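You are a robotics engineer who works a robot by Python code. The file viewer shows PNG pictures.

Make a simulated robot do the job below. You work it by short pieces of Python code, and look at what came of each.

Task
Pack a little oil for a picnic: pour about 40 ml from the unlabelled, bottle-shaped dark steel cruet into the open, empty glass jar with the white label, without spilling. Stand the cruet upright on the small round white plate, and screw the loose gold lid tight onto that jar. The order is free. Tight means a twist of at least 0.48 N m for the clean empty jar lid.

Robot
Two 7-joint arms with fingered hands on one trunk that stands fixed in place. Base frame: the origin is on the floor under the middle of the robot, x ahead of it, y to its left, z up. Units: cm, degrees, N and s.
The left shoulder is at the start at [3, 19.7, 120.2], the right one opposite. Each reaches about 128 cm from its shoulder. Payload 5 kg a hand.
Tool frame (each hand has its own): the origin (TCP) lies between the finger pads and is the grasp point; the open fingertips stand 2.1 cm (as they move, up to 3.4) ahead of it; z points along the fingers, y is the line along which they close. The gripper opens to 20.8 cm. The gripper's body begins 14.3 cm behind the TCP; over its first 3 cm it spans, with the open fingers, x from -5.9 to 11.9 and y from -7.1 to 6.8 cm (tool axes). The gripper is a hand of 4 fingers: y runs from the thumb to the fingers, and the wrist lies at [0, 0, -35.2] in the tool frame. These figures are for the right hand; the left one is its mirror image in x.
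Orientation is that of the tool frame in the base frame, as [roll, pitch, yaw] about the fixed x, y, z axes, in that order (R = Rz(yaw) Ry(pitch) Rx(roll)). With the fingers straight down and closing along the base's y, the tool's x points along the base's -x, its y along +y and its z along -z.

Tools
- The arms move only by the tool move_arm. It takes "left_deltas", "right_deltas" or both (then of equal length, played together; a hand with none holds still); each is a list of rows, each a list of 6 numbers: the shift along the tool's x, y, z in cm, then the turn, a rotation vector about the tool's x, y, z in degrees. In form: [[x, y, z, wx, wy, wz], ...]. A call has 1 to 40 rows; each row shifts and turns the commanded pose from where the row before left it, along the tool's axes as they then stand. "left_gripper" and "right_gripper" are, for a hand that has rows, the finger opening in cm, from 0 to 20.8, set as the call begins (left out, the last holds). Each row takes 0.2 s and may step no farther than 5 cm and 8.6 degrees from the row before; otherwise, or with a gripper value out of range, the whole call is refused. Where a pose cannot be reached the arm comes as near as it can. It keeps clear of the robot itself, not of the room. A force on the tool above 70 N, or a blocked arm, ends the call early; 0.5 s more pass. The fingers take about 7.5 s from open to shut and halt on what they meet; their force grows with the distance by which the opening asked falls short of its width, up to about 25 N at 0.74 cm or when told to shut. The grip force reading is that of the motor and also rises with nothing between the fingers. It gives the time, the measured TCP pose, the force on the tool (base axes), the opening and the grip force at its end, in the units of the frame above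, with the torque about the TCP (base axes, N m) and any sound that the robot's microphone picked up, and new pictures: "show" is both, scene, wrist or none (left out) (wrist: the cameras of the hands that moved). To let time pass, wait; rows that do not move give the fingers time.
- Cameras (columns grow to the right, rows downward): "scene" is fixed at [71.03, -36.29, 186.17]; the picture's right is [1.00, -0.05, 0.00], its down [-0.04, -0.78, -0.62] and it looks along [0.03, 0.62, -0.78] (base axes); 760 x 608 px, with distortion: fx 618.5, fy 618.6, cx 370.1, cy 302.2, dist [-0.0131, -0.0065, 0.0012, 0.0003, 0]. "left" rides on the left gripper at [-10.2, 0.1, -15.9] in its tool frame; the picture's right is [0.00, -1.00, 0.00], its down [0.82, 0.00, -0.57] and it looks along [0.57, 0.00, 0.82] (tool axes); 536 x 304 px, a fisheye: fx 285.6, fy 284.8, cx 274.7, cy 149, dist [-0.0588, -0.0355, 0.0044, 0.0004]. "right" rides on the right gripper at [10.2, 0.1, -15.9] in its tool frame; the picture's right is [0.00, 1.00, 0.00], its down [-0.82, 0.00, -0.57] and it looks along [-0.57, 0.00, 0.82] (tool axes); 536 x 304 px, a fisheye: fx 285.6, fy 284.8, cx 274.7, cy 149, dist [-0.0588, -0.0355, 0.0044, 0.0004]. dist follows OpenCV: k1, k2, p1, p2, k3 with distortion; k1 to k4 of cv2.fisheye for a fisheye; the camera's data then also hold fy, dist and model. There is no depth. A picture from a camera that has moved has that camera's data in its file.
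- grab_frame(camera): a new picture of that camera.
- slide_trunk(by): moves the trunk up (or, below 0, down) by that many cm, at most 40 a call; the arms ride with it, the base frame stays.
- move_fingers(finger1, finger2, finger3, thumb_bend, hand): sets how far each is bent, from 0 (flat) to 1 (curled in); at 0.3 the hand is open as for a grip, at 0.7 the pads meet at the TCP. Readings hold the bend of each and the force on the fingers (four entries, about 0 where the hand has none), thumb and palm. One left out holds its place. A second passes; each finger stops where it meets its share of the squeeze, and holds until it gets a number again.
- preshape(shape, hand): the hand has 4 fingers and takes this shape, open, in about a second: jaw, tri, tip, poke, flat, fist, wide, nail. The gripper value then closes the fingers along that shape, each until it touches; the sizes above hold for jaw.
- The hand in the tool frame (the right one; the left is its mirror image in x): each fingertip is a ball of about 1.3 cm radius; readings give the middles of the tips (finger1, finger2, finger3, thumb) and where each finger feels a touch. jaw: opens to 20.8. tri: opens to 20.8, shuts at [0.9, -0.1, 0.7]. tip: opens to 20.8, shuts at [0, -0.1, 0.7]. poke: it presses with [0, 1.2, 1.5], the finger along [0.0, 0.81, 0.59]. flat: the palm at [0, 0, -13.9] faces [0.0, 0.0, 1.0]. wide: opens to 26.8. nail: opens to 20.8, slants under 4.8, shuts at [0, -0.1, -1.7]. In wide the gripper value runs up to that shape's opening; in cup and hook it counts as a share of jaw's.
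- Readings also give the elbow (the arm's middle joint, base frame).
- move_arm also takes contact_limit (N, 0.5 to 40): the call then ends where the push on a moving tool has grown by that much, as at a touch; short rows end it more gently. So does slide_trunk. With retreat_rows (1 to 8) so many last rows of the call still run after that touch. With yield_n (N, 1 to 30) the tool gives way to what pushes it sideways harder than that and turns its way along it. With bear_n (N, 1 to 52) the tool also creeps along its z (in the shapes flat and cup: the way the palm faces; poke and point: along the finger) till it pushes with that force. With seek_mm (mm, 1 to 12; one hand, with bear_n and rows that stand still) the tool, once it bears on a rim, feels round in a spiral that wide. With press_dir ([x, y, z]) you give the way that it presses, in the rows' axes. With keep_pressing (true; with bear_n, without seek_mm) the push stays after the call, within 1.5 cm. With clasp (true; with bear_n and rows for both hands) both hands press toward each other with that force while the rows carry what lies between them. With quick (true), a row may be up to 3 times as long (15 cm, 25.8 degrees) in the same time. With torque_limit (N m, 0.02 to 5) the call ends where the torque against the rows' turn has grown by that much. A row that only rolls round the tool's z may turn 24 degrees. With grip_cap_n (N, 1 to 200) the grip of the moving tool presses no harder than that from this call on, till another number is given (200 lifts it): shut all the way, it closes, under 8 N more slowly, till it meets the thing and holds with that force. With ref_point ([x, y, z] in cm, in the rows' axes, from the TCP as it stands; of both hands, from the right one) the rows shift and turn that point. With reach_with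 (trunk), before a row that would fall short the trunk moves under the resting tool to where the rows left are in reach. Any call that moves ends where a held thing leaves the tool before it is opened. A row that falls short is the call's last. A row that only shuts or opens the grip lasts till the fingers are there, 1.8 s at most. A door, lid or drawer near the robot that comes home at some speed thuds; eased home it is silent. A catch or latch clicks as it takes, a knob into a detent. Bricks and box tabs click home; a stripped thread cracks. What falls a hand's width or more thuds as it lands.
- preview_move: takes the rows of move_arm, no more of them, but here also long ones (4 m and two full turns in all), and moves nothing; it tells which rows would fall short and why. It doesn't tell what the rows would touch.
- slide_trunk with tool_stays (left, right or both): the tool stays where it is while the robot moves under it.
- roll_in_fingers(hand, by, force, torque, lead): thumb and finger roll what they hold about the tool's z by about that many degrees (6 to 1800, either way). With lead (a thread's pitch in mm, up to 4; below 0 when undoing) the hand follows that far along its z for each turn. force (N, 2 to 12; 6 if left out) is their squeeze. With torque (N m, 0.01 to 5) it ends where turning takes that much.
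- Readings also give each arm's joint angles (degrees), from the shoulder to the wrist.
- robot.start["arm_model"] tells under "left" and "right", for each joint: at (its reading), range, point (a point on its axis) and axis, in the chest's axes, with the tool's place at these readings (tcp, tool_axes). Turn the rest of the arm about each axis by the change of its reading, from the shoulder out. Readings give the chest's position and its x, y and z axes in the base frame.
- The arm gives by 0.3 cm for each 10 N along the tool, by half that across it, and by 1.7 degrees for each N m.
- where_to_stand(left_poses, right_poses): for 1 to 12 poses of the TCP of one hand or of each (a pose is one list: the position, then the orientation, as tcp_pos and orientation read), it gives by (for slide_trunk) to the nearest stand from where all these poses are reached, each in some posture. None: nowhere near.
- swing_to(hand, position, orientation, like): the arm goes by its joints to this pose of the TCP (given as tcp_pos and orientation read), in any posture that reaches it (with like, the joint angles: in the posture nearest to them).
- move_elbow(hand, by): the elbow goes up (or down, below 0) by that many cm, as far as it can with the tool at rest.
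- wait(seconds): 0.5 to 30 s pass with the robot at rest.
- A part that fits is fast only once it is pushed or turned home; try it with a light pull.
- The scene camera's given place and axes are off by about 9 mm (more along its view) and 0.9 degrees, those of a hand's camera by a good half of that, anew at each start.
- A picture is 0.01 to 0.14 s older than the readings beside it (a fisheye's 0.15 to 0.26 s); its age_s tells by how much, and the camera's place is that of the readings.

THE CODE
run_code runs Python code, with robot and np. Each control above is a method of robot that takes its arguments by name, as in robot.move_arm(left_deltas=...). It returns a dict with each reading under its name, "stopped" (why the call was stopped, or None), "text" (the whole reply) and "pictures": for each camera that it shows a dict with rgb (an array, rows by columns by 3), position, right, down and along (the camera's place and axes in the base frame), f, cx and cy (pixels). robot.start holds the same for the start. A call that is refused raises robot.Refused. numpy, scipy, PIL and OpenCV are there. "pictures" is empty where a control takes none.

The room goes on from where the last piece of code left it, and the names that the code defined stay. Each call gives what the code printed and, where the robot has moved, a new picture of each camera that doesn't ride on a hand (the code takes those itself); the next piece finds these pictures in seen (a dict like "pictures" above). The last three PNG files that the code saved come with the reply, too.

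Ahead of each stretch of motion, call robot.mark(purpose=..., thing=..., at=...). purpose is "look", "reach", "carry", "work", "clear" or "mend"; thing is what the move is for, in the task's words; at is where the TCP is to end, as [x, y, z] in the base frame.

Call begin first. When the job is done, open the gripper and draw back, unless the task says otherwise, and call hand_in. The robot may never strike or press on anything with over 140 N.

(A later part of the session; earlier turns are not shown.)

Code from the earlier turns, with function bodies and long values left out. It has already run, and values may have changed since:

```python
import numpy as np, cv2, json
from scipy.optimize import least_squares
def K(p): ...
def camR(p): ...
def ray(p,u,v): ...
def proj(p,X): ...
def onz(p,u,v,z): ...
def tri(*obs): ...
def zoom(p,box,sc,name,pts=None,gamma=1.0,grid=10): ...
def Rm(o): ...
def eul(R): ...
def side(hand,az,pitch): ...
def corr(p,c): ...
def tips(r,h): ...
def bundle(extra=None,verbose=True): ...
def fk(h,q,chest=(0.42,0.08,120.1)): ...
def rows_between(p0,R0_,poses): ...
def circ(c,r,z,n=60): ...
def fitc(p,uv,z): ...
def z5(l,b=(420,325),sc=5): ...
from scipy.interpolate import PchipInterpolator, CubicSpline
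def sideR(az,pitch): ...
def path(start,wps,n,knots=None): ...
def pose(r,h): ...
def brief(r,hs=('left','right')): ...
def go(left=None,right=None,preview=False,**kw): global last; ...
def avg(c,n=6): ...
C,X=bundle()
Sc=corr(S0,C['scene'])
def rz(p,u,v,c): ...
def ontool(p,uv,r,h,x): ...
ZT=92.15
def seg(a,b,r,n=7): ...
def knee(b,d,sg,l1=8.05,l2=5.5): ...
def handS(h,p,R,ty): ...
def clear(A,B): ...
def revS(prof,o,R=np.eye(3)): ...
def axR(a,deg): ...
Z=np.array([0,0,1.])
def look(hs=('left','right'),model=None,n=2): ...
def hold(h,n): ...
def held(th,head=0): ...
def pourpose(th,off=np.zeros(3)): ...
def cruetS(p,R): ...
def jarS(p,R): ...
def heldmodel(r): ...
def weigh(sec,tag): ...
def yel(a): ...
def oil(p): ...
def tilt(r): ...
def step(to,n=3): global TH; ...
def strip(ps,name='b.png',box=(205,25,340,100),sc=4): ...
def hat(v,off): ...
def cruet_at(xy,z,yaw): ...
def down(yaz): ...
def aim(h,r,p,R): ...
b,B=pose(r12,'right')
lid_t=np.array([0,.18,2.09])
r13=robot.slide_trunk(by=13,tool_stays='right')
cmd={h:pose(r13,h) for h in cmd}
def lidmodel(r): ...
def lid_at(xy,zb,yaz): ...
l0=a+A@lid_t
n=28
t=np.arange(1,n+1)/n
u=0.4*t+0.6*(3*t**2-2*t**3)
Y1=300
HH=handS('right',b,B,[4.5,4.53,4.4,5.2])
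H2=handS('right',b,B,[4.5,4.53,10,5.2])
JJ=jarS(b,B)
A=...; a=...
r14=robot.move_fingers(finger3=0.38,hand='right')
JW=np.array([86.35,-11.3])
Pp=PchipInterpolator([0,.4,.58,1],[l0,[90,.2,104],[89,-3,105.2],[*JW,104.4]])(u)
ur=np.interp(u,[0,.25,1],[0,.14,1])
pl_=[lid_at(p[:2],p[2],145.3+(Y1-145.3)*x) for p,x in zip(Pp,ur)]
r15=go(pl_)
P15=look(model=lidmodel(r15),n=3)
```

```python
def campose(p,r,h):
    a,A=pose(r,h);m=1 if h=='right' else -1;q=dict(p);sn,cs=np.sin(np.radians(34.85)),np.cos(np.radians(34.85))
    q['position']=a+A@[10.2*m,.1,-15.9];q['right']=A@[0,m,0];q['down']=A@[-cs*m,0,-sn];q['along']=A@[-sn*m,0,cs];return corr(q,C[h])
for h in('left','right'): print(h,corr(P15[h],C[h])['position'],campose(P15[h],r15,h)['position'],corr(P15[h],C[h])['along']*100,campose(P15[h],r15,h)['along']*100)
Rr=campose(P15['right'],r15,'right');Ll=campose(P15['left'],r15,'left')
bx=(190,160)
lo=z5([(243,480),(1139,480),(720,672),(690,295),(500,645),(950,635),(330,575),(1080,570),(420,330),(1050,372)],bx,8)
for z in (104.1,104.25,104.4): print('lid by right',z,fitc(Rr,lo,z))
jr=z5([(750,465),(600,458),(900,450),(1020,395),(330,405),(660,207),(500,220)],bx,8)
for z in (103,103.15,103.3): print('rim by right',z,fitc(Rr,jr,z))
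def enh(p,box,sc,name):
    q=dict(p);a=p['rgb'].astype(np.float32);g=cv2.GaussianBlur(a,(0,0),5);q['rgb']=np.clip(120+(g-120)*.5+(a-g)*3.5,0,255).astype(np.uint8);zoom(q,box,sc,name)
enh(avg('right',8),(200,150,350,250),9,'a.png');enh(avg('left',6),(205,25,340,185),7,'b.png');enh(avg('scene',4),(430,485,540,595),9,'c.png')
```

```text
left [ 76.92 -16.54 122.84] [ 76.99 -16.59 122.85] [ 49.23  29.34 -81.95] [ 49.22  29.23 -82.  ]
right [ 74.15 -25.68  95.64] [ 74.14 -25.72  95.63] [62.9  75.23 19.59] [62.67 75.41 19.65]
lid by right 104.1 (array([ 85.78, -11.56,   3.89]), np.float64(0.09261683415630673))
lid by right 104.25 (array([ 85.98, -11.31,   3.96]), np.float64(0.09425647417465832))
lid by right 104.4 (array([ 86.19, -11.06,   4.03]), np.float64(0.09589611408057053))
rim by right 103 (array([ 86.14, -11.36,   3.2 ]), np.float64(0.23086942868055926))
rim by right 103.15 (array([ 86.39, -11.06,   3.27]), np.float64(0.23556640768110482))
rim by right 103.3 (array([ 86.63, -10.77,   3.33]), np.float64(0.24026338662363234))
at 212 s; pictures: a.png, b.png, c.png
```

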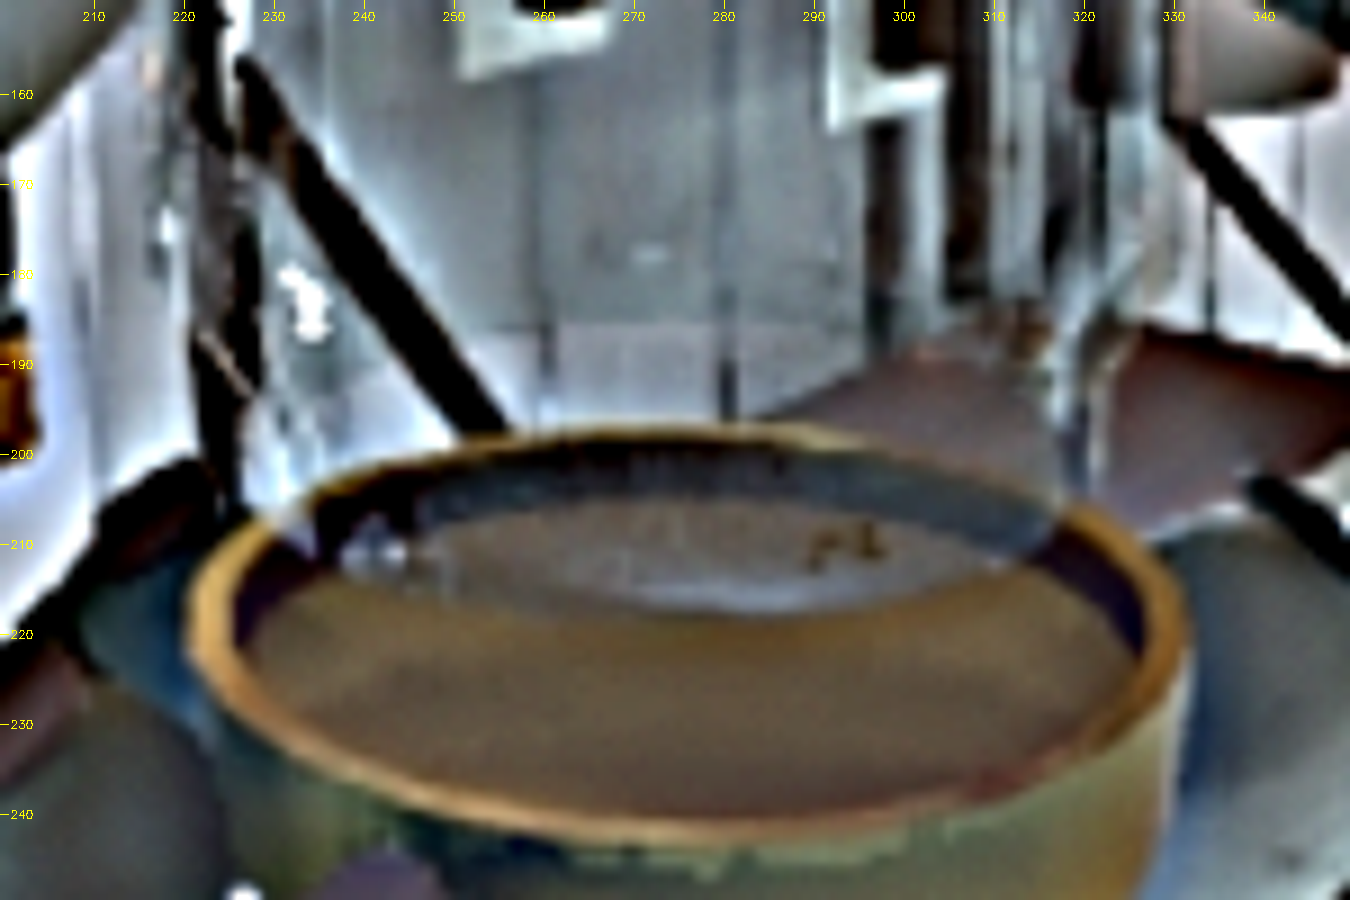

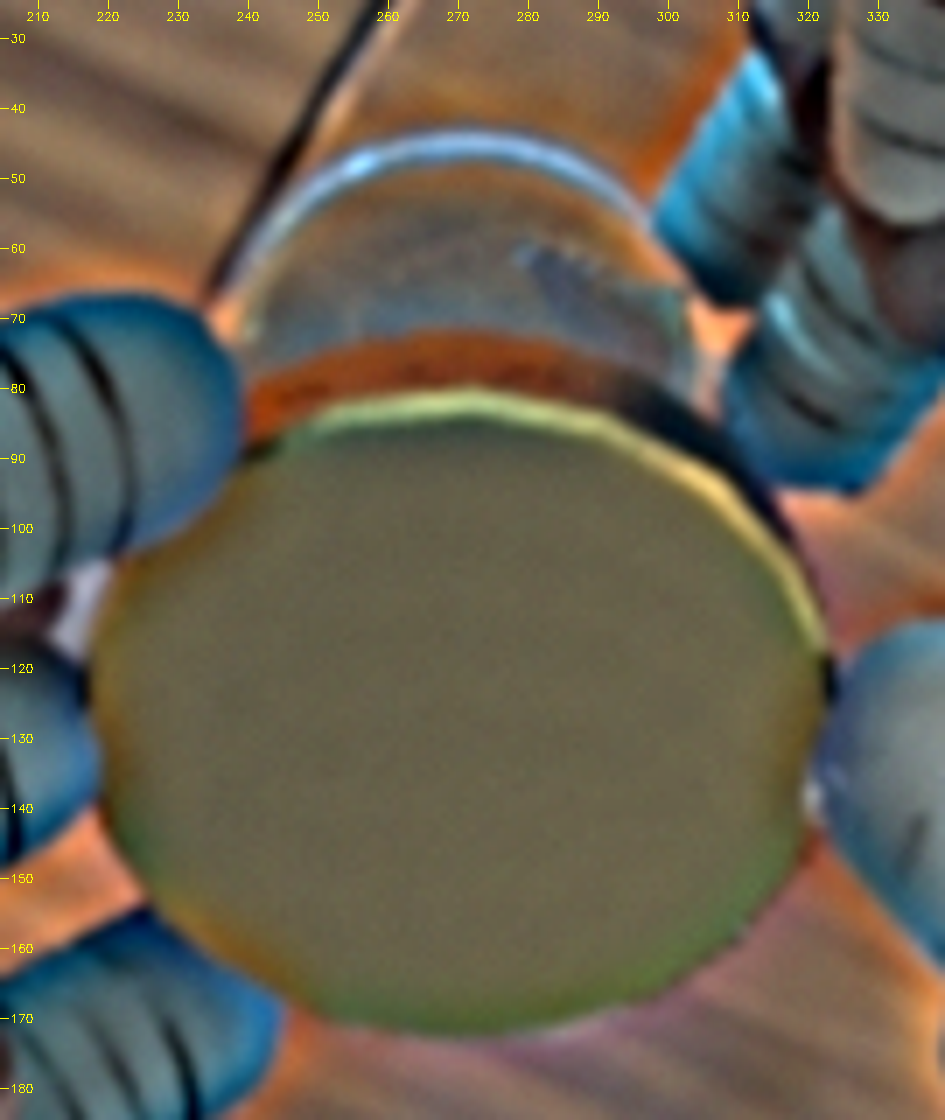

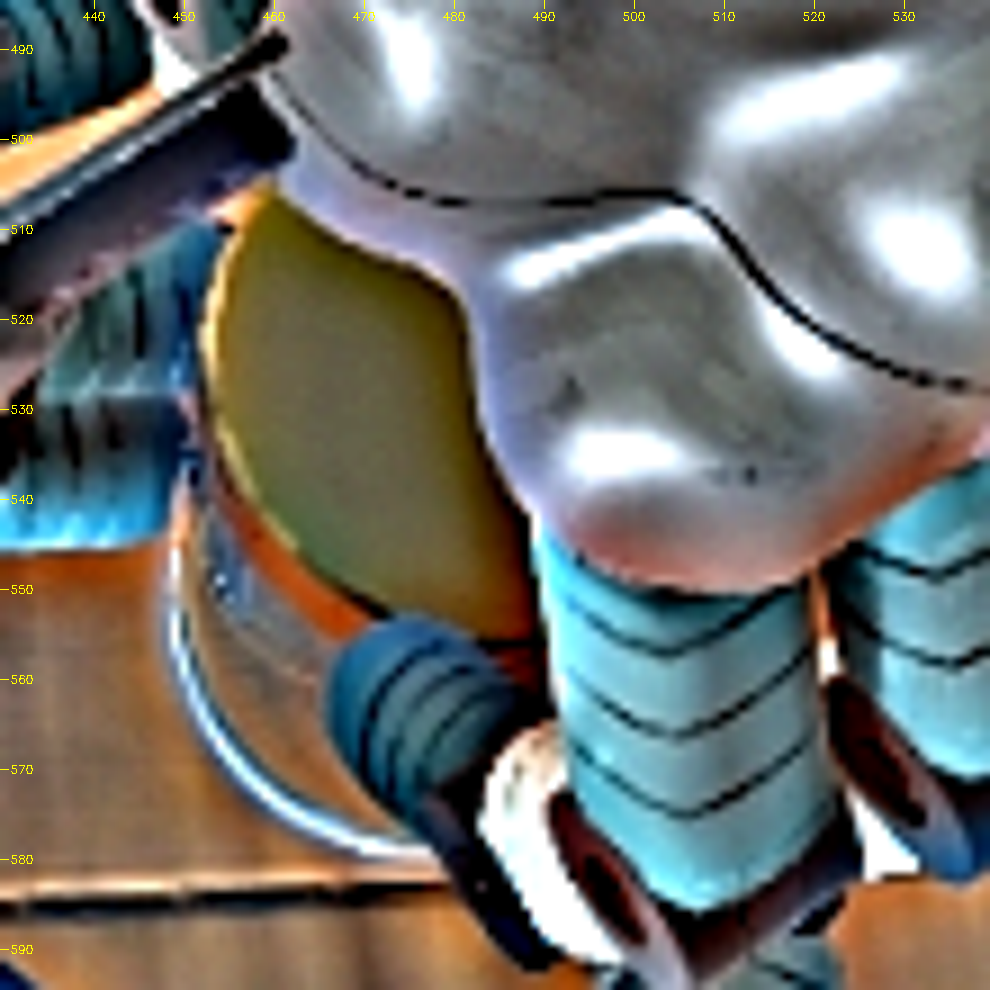

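```python
def fitr(p,uv,z,r):
    Q=np.array([onz(p,u,v,z)[:2] for u,v in uv]);o=least_squares(lambda x:np.hypot(*(Q-x).T)-r,[86.3,-11.3]);return o.x,round(np.abs(o.fun).max(),2)
bl=(205,25);bs=(430,485)
jl=z5([(470,127),(380,137),(300,185),(250,245),(560,143),(630,195),(690,290)],bl,7)
ll=z5([(88,680),(835,690),(470,1038),(360,1025),(640,1003),(790,885),(120,860)],bl,7)
lb=z5([(450,329),(350,342),(560,345),(660,385),(270,375),(740,445)],bl,7)
print('left: jar',fitr(Ll,jl,ZT+.5,3.85),'lid top',fitc(Ll,ll,105.8),'lid bottom',fitr(Ll,lb,104.25,3.88))
js=z5([(164,620),(180,710),(225,780),(300,838),(400,862),(170,540)],bs,9)
ls=z5([(199,330),(222,245),(200,400)],bs,9);lsb=z5([(215,505),(260,575),(335,638)],bs,9);lst=z5([(200,330),(222,245),(225,460),(290,548),(380,612),(500,642)],bs,9)
print('scene: jar',fitr(Sc,js,ZT+.55,3.85),fitc(Sc,js,ZT+.55),'lid',fitr(Sc,lst,105.85,3.85),fitc(Sc,lst,105.85))
print('right lateral',[rz(Rr,u,v,np.array([86.2,-11.3])) for u,v in[(220,219),(332,219),(227,200),(322,200),(214,60),(331.5,60)]])
a,A=pose(r15,'left');print('lid by arm',a+A@lid_t)
```

```text
left: jar (array([ 86.6 , -11.25]), np.float64(0.05)) lid top (array([ 86.04, -11.52,   3.8 ]), np.float64(0.05253225542355722)) lid bottom (array([ 86.07, -11.56]), np.float64(0.03))
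scene: jar (array([ 86.47, -11.1 ]), np.float64(0.09)) (array([ 86.21, -11.25,   3.59]), np.float64(0.0571568779182865)) lid (array([ 85.9 , -11.36]), np.float64(0.03)) (array([ 85.9 , -11.36,   3.85]), np.float64(0.029415237948402506))
right lateral [(-3.88, 104.27), (4.18, 104.23), (-3.29, 102.88), (3.38, 102.88), (-3.9, 93.41), (3.77, 93.42)]
lid by arm [ 86.05 -11.38 104.25]
at 212 s; pictures: none, as the robot has not moved
```

```python
JW=np.array([86.45,-11.11])
tg=aim('left',r15,*lid_at(JW,103.7,Y1))
r16=go(path(cmd['left'],[tg],4),contact_limit=4);a,A=pose(r16,'left');print(r16['stopped'],a+A@lid_t,A[:,2]*57.3)
if not r16['stopped']:
    e=np.r_[JW,0]-(a+A@lid_t)*[1,1,0];q,Q=cmd['left']
    r16=go([(q+.7*e-z*Z,Q) for z in np.arange(1,17)*.12],contact_limit=4)
brief(r16);a,A=pose(r16,'left');print(a+A@lid_t,A[:,2]*57.3)
P16=look(('right',));zoom(P16['right'],(190,160,360,280),8,'b.png',gamma=.7)
```

```text
None [ 86.45 -11.06 103.75] [ -0.05   0.09 -57.3 ]
t 215.4 stopped: stopped in row 11 (left hand): the force on the tool changed by as much as was asked; the commanded pose now lies on the row's line, as far along as the tool got {"left joints allow a turn about the tool's z of": [330.0, -20.0], 'trunk travel left (down, up)': [-7.5, 41.5], 'chest position': [0.55, -0.25, 122.08], 'stops so far': 1, 'stopped in row 11 (left hand)': "the force on the tool changed by as much as was asked; the commanded pose now lies on the row's line, as far along as the tool got"}
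left {'tcp_pos': [86.5, -10.95, 104.94], 'orientation': [179.7, -0.3, 30.5], 'ft_force': [-0.1, 1.8, 0.4], 'ft_torque': [-0.05, -0.02, 0.0], 'finger_gap': 6.08, 'grasp_force': 24.8, 'shape': 'jaw', 'bend': [0.62, 0.56, 0.62, 0.57], 'finger forces': [8.2, 8.4, 7.7, 0.0, 24.6, 0.0], 'fingertips': [[-3.71, 3.43, 0.75], [-0.01, 4.98, 0.88], [3.74, 3.43, 0.82], [-0.01, -4.99, 0.69]], 'touch': [[-2.96, 2.78, 0.81], [-0.02, 3.96, 0.8], [2.82, 2.96, 0.79], [0.14, -3.78, 0.58]], 'joint angles': [-17.5, 68.2, 17.7, 37.6, 145.2, -85.2, 151.9], 'elbow': [46.6, 10.3, 140.48]}
right {'tcp_pos': [86.13, -11.56, 98.5], 'orientation': [178.9, 66.0, -131.2], 'ft_force': [-0.6, -0.7, -0.2], 'ft_torque': [0.05, 0.08, 0.0], 'finger_gap': 8.86, 'grasp_force': 20.2, 'shape': 'fingers', 'bend': [0.57, 0.57, 0.44, 0.56], 'finger forces': [10.3, 10.3, 0.0, 0.0, 20.7, 0.1], 'fingertips': [[3.67, 4.57, 0.81], [0.02, 4.82, 0.76], [-3.71, 7.97, 0.91], [0.04, -5.09, 0.46]], 'touch': [[3.56, 3.58, 0.98], [-0.08, 3.73, 0.83], None, [-0.02, -3.9, 0.53]], 'joint angles': [57.9, 65.2, 62.0, 102.0, -26.3, 11.3, -153.4], 'elbow': [29.6, -59.3, 127.21]}
[ 86.61 -11.11 102.85] [  0.41  -0.11 -57.3 ]
at 215 s; pictures: scene, right.png, b.png
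```

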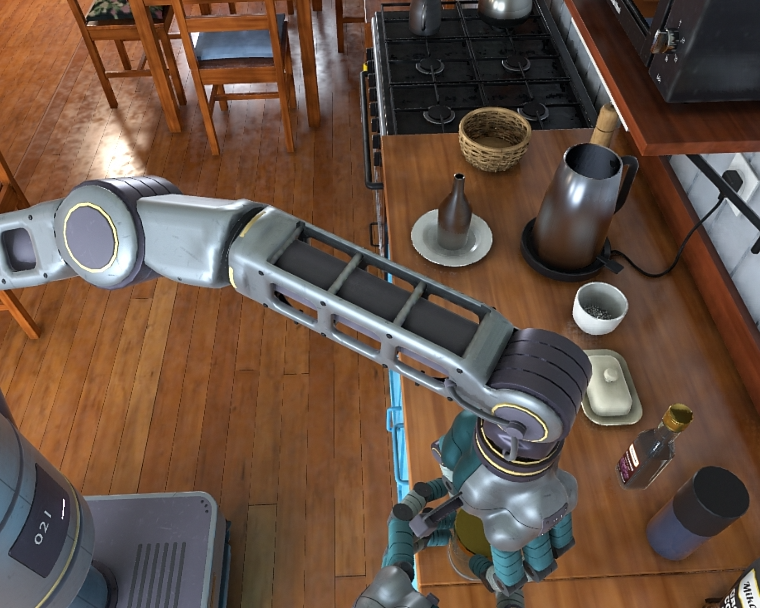

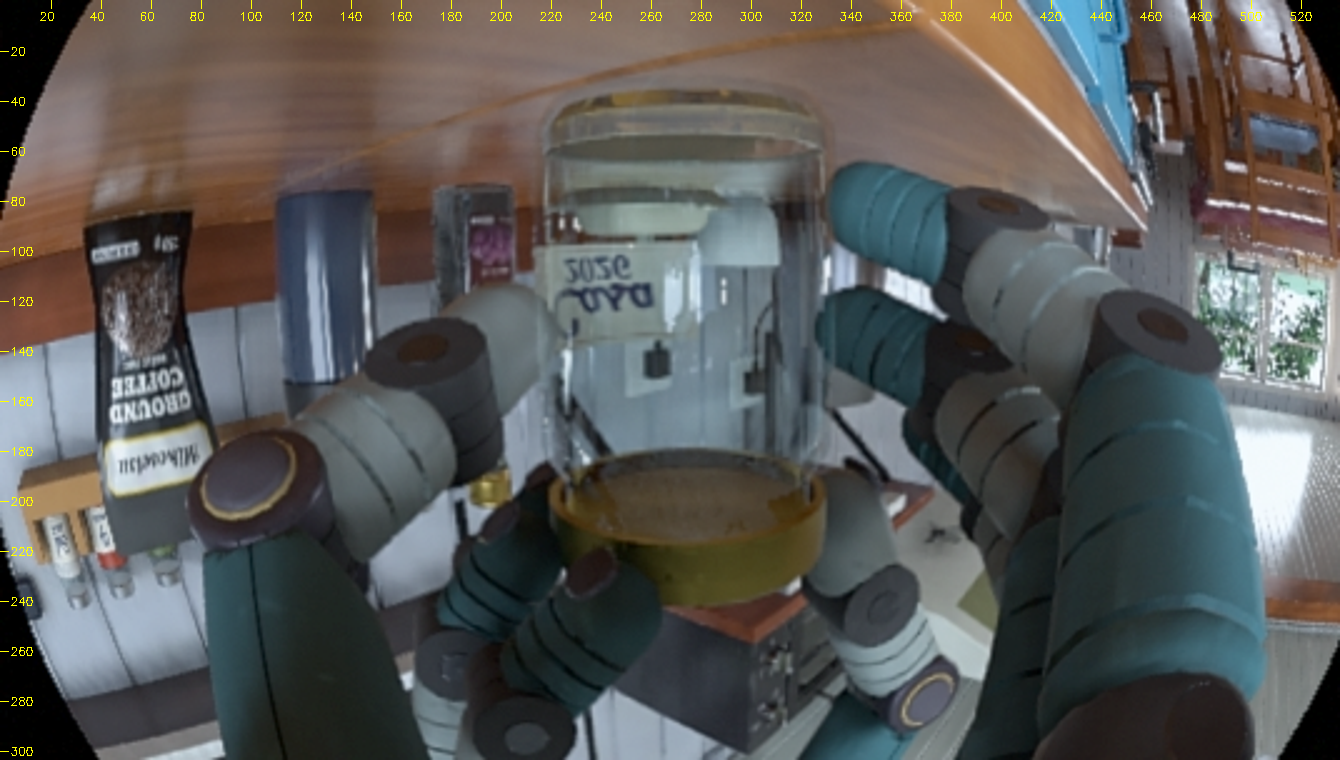

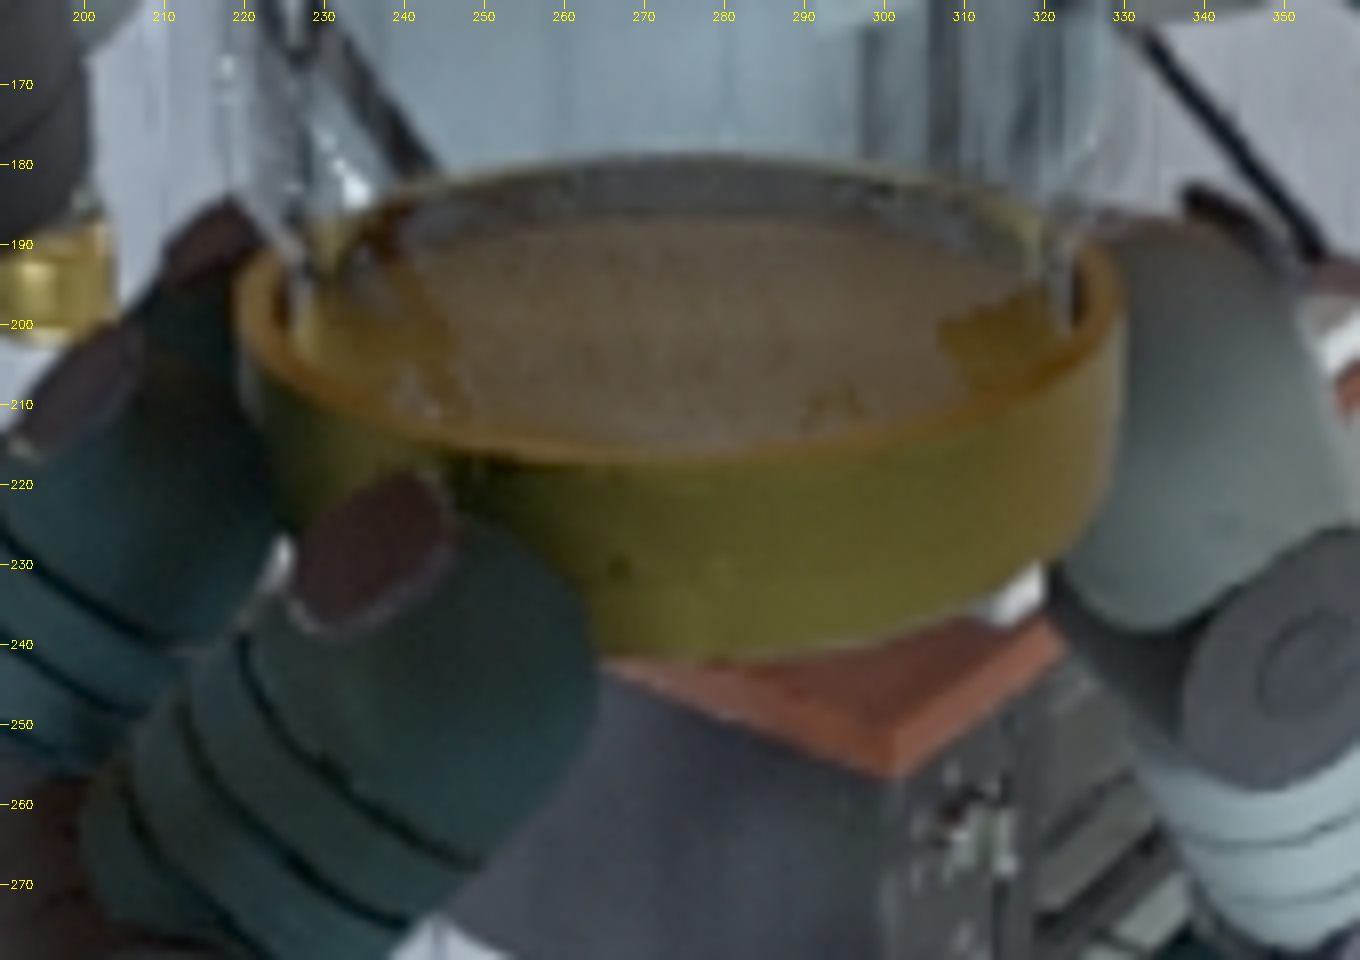

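```python
lid_t=np.array([0,.12,2.09])
robot.mark(purpose='work',thing='screw the gold lid tight onto the jar',at=[86.5,-11.1,104.5])
def yaz(r): A=pose(r,'left')[1];return np.degrees(np.arctan2(A[1,1],A[0,1]))%360
def turn(steps,**kw):
    r=robot.move_arm(left_deltas=[[0,0,0,0,0,float(x)] for x in steps],ref_point=lid_t.tolist(),**kw);cmd['left']=pose(r,'left');brief(r)
    a,A=pose(r,'left');print('lid',a+A@lid_t,A[:,2]*57.3,'yaz',yaz(r));return r
r17=turn([0,0,3,6]+[8]*22,bear_n=4,torque_limit=0.4)
P17=look()
```

```text
t 221.2 stopped: None {"left joints allow a turn about the tool's z of": [140.0, -210.0], 'trunk travel left (down, up)': [-7.5, 41.5], 'chest position': [0.53, -0.27, 122.08], 'stops so far': 1}
left {'tcp_pos': [86.43, -11.13, 104.68], 'orientation': [-179.9, 0.2, -154.9], 'ft_force': [-2.0, 0.4, 3.2], 'ft_torque': [0.03, 0.08, 0.08], 'finger_gap': 6.11, 'grasp_force': 25.4, 'shape': 'jaw', 'bend': [0.62, 0.56, 0.62, 0.57], 'finger forces': [8.3, 9.0, 8.9, 0.0, 24.7, 0.0], 'fingertips': [[-3.71, 3.43, 0.75], [0.03, 4.98, 0.85], [3.74, 3.43, 0.82], [-0.01, -4.99, 0.69]], 'touch': [[-3.01, 2.64, 0.74], [-0.18, 3.99, 0.77], [2.86, 2.85, 0.79], [0.19, -3.74, 0.59]], 'joint angles': [-11.7, 72.3, 40.8, 36.2, 124.3, -90.9, -28.9], 'elbow': [47.89, 12.2, 137.16]}
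right {'tcp_pos': [86.14, -11.57, 98.5], 'orientation': [178.5, 65.9, -131.5], 'ft_force': [1.7, -0.8, -0.8], 'ft_torque': [0.07, 0.11, -0.03], 'finger_gap': 8.86, 'grasp_force': 20.4, 'shape': 'fingers', 'bend': [0.57, 0.56, 0.44, 0.56], 'finger forces': [10.0, 9.8, 0.0, 0.0, 21.0, 0.0], 'fingertips': [[3.69, 4.74, 0.85], [-0.01, 4.74, 0.85], [-3.71, 7.97, 0.91], [0.04, -5.0, 0.5]], 'touch': [[3.62, 3.65, 1.01], [-0.01, 3.87, 0.9], None, [-0.04, -3.78, 0.47]], 'joint angles': [57.9, 65.2, 61.9, 102.1, -26.3, 11.2, -153.3], 'elbow': [29.6, -59.3, 127.21]}
lid [ 86.39 -11.02 102.59] [  0.22  -0.01 -57.3 ] yaz 115.09965093450404
at 221 s; pictures: scene, left.png, right.png
```

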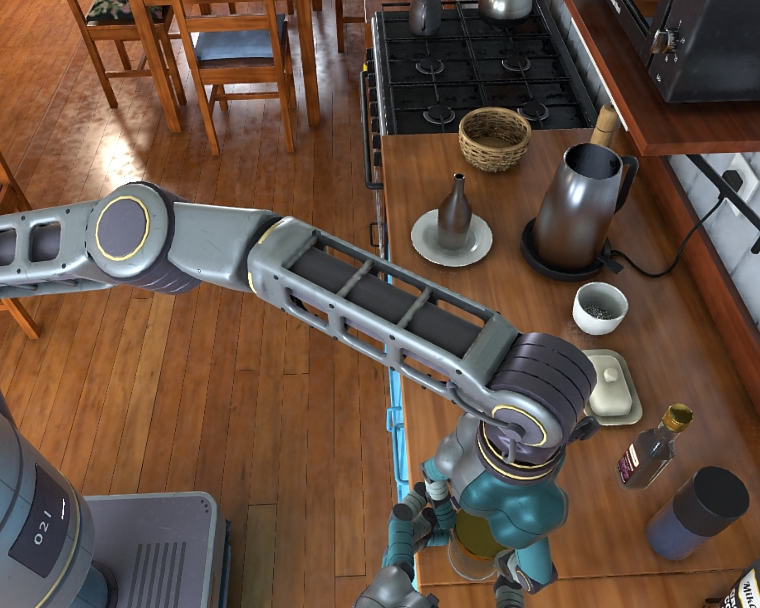

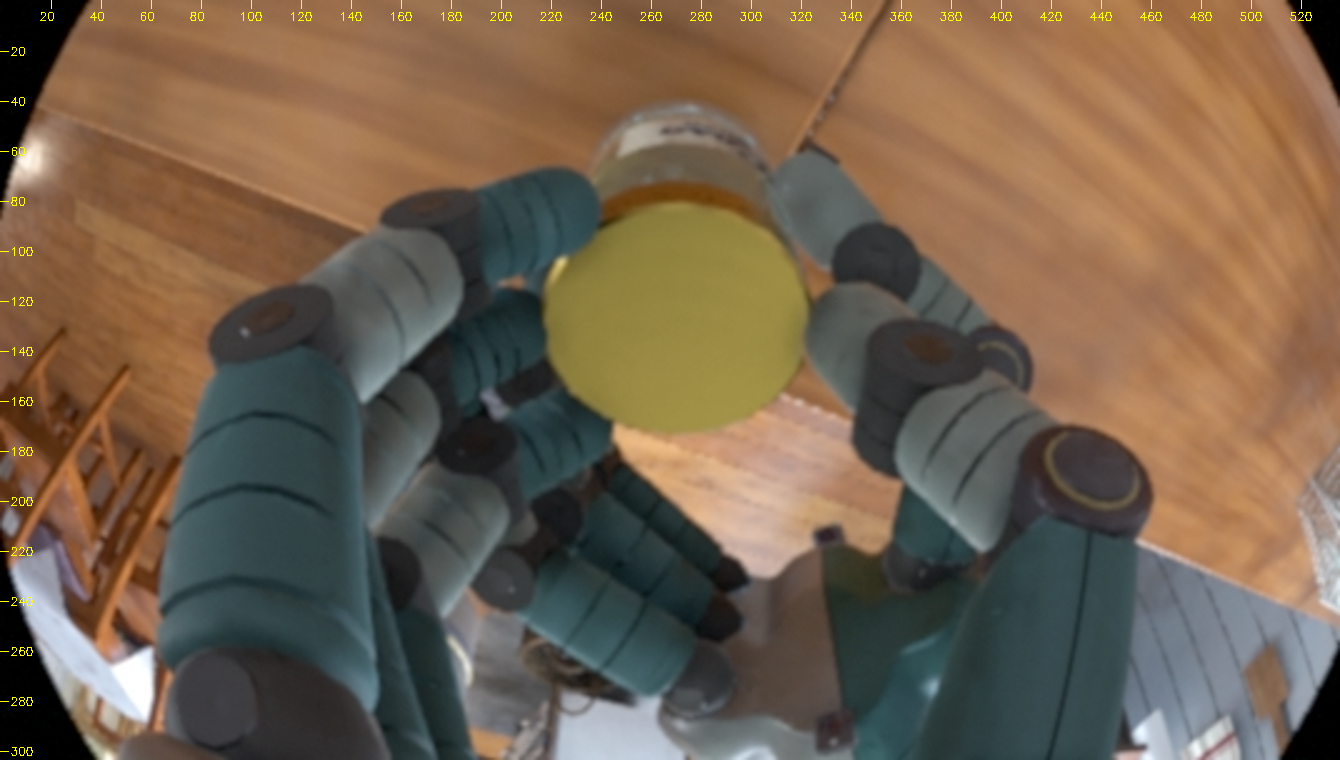

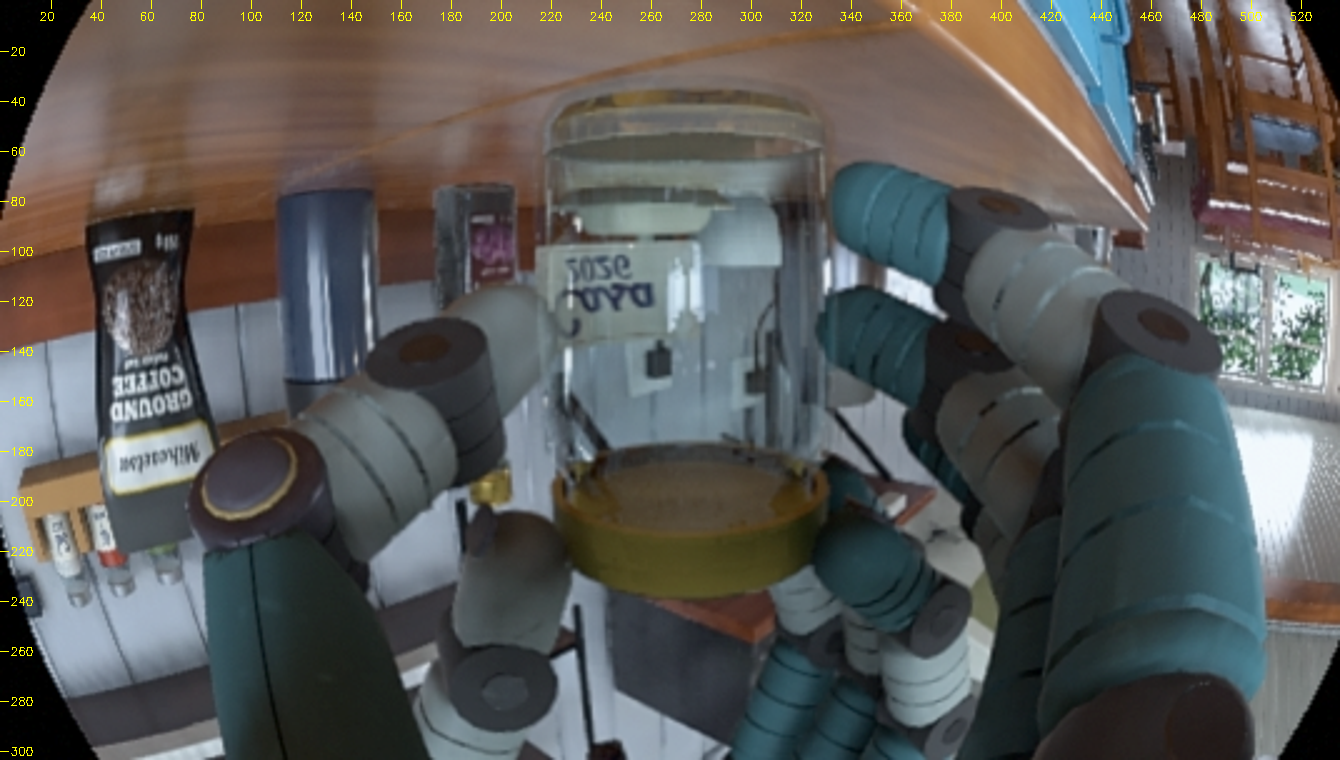

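```python
r18=turn([3]+[5]*10+[3]*27,bear_n=4,torque_limit=0.45)
P18=look()
```

```text
t 225.8 stopped: stopped in row 19 (left hand): the torque grew by the amount asked; the commanded pose is now the measured one {"left joints allow a turn about the tool's z of": [70.0, -280.0], 'trunk travel left (down, up)': [-7.5, 41.5], 'chest position': [0.56, -0.25, 122.08], 'stops so far': 1, 'stopped in row 19 (left hand)': 'the torque grew by the amount asked; the commanded pose is now the measured one'}
left {'tcp_pos': [86.33, -11.19, 104.64], 'orientation': [179.8, 0.1, 133.5], 'ft_force': [-0.5, 1.7, 0.8], 'ft_torque': [0.06, -0.04, 0.02], 'finger_gap': 6.12, 'grasp_force': 25.6, 'shape': 'jaw', 'bend': [0.62, 0.56, 0.62, 0.57], 'finger forces': [7.7, 9.9, 8.1, 0.0, 23.9, 0.0], 'fingertips': [[-3.71, 3.43, 0.75], [0.03, 4.98, 0.85], [3.74, 3.43, 0.82], [-0.01, -4.99, 0.69]], 'touch': [[-2.98, 2.74, 0.85], [-0.1, 4.01, 0.78], [2.86, 2.94, 0.8], [0.21, -3.82, 0.65]], 'joint angles': [-10.0, 73.4, 47.4, 37.1, 118.1, -92.6, -98.8], 'elbow': [48.57, 12.94, 136.48]}
right {'tcp_pos': [86.06, -11.56, 98.54], 'orientation': [177.6, 66.1, -133.2], 'ft_force': [0.0, -1.3, 0.9], 'ft_torque': [0.04, 0.04, -0.04], 'finger_gap': 8.85, 'grasp_force': 20.4, 'shape': 'fingers', 'bend': [0.57, 0.56, 0.44, 0.56], 'finger forces': [10.1, 10.1, 0.1, 0.0, 20.5, 0.0], 'fingertips': [[3.69, 4.74, 0.85], [-0.01, 4.74, 0.85], [-3.71, 7.97, 0.91], [0.04, -5.0, 0.5]], 'touch': [[3.49, 3.74, 1.09], [0.01, 3.87, 0.91], None, [0.06, -3.78, 0.48]], 'joint angles': [57.9, 64.8, 61.5, 102.7, -26.1, 9.9, -152.5], 'elbow': [29.87, -59.26, 127.6]}
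lid [ 86.42 -11.11 102.55] [  0.21   0.07 -57.3 ] yaz 43.50034906709092
at 226 s; pictures: scene, left.png, right.png
```

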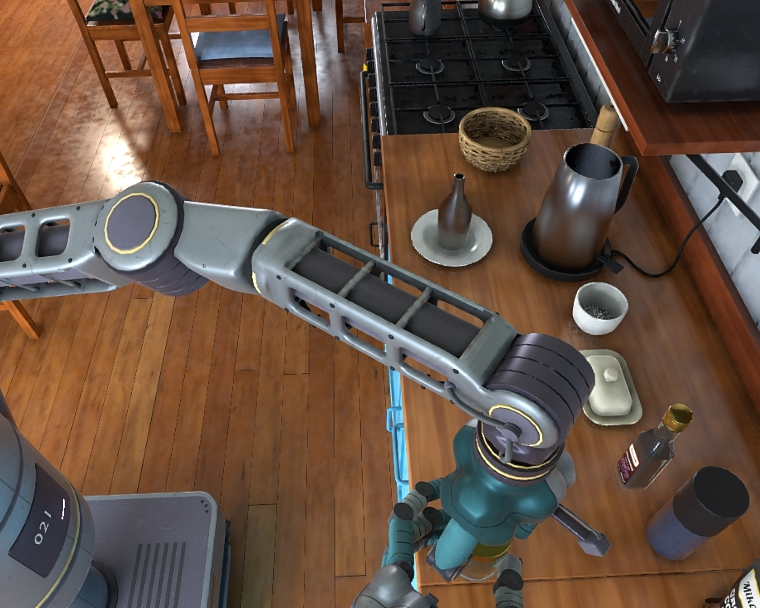

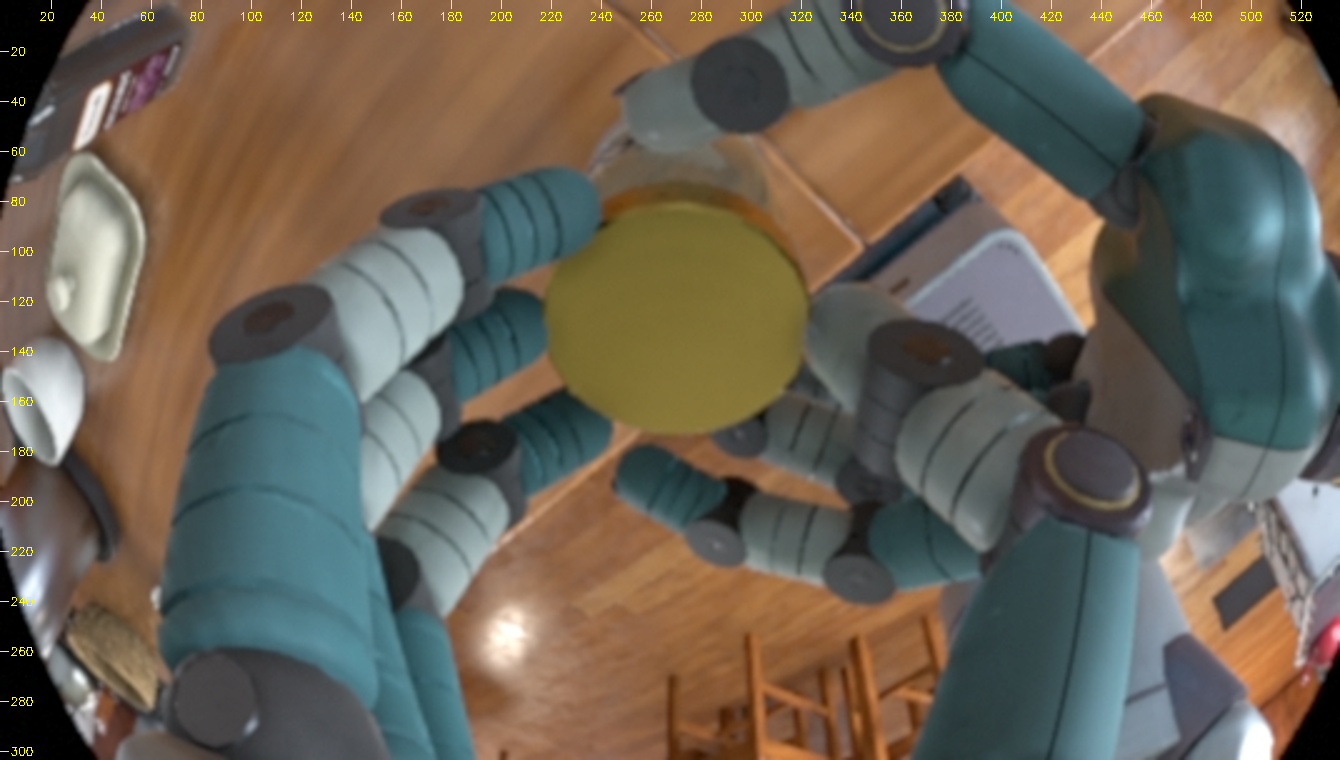

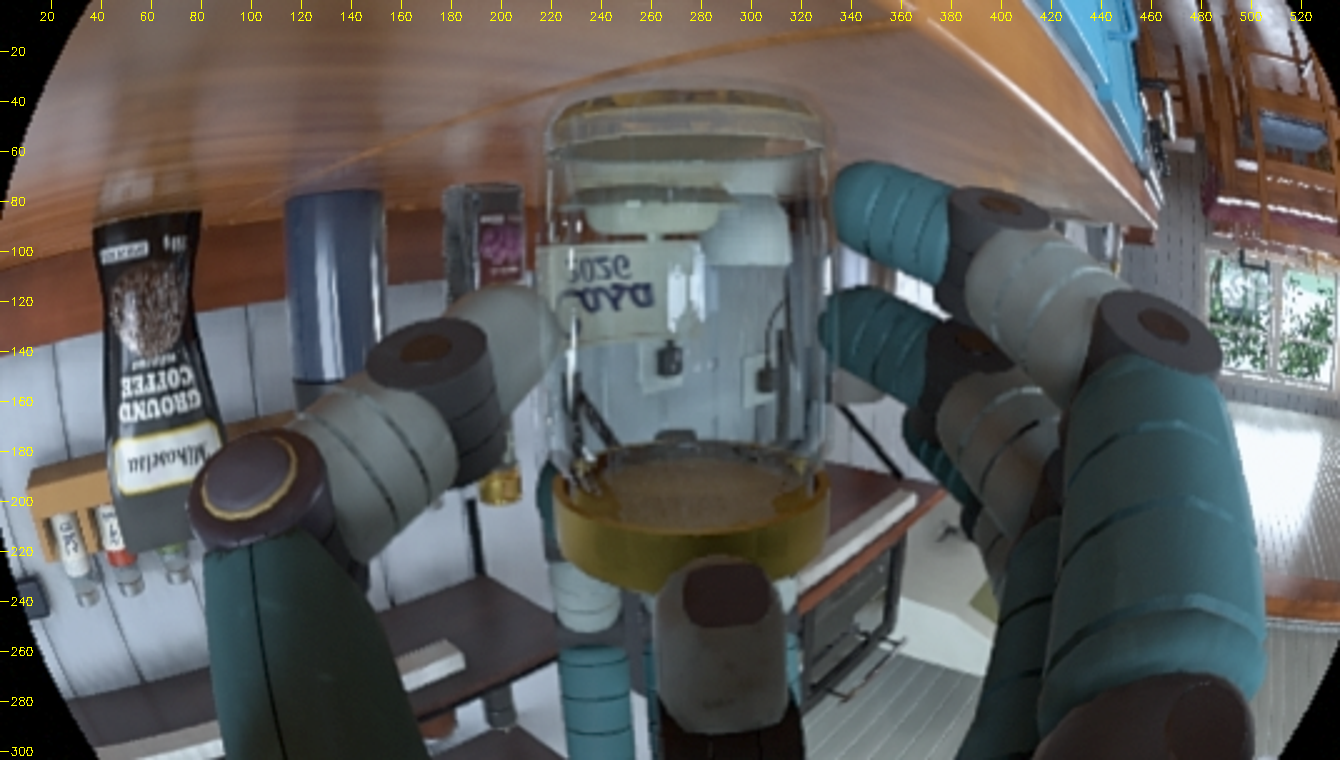

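```python
tq=0;stp=4.0
for i in range(8):
    r19=robot.move_arm(left_deltas=[[0,0,0,0,0,stp/4]]*4,ref_point=lid_t.tolist(),torque_limit=max(.3,0.95-tq))
    tq=r19['left_ft_torque'][2]
    print(round(yaz(r19),1),r19['stopped'],'L',r19['left_ft_torque'],r19['left_ft_force'],'R',r19['right_ft_torque'],r19['right_ft_force'],r19['right_orientation'],r19['left_finger forces'],r19['right_finger forces'],[l for l in r19['text'].split('\n') if 'sound' in l or 'heard' in l])
    if tq>=0.66 or r19['stopped']: break
    stp=float(np.clip((0.74-tq)*9,1,4))
cmd['left']=pose(r19,'left')
print(r19['text'])
P19=look()
```

```text
40.1 None L [0.01, -0.04, 0.6] [0.3, 1.7, -0.9] R [0.13, 0.05, -0.57] [0.5, 0.0, 0.3] [177.4, 66.2, -134.2] [7.5, 10.3, 9.3, 0.0, 25.8, 0.1] [9.6, 10.0, 0.1, 0.0, 20.7, 0.0] []
39.0 None L [0.02, -0.01, 0.61] [-1.8, -0.2, 1.2] R [0.19, 0.06, -0.6] [0.8, 0.0, 0.1] [177.5, 66.3, -134.3] [7.2, 10.2, 9.5, 0.0, 26.2, 0.1] [9.3, 9.3, 0.1, 0.0, 21.4, 0.1] []
37.8 None L [0.01, 0.0, 0.64] [-1.1, 0.0, 2.8] R [0.13, 0.04, -0.67] [1.1, -0.4, 0.7] [177.3, 66.3, -134.5] [7.4, 10.3, 9.6, 0.0, 26.4, 0.0] [9.3, 9.3, 0.0, 0.1, 21.5, 0.1] []
36.7 None L [0.0, -0.09, 0.65] [-1.3, 0.4, 1.4] R [0.17, 0.07, -0.68] [-1.0, -0.6, 1.3] [177.2, 66.1, -134.6] [7.5, 10.4, 9.7, 0.1, 26.0, 0.0] [9.5, 9.6, 0.1, 0.1, 21.1, 0.0] []
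35.7 None L [0.05, -0.05, 0.69] [-0.9, 0.8, 0.1] R [0.19, 0.07, -0.7] [0.6, -0.8, 0.5] [177.1, 66.1, -134.7] [7.3, 10.4, 10.0, 0.0, 26.1, 0.0] [9.3, 9.6, 0.0, 0.0, 21.3, 0.0] []
clock: 230.9
left_tcp_pos: [86.38, -11.22, 104.65]
left_orientation: [179.8, -0.2, 125.7]
left_ft_force: [-0.9, 0.8, 0.1]
left_ft_torque: [0.05, -0.05, 0.69]
left_finger_gap: 6.13
left_grasp_force: 24.6
left_shape: jaw
left_bend: [0.62, 0.56, 0.62, 0.57]
left_finger forces: [7.3, 10.4, 10.0, 0.0, 26.1, 0.0]
left_fingertips: [[-3.71, 3.43, 0.75], [0.03, 4.98, 0.85], [3.74, 3.43, 0.82], [-0.01, -4.99, 0.69]]
left_touch: [[-2.98, 2.72, 0.79], [-0.27, 3.96, 0.83], [2.86, 2.79, 0.86], [0.17, -3.77, 0.59]]
left_joint angles: [-10.1, 73.8, 48.1, 36.2, 117.5, -93.1, -106.9]
left_elbow: [48.36, 12.66, 136.04]
right_tcp_pos: [86.29, -11.72, 98.61]
right_orientation: [177.1, 66.1, -134.7]
right_ft_force: [0.6, -0.8, 0.5]
right_ft_torque: [0.19, 0.07, -0.7]
right_finger_gap: 8.87
right_grasp_force: 20.4
right_shape: fingers
right_bend: [0.57, 0.56, 0.44, 0.56]
right_finger forces: [9.3, 9.6, 0.0, 0.0, 21.3, 0.0]
right_fingertips: [[3.72, 4.78, 0.83], [-0.02, 4.95, 0.92], [-3.71, 7.97, 0.91], [-0.01, -4.86, 0.5]]
right_touch: [[3.51, 3.84, 1.13], [-0.01, 3.86, 0.86], -, [-0.03, -3.7, 0.46]]
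right_joint angles: [57.8, 64.4, 61.1, 103.3, -25.9, 8.4, -151.9]
right_elbow: [29.68, -59.35, 127.75]
left joints allow a turn about the tool's z of: [60.0, -290.0]
trunk travel left (down, up): [-7.5, 41.5]
chest position: [0.55, -0.26, 122.08]
chest axes: [[1.0, 0.0002, -0.0048], [-0.0001, 1.0, 0.0021], [0.0048, -0.0021, 1.0]]
stops so far: 1
at 231 s; pictures: scene, left.png, right.png
```

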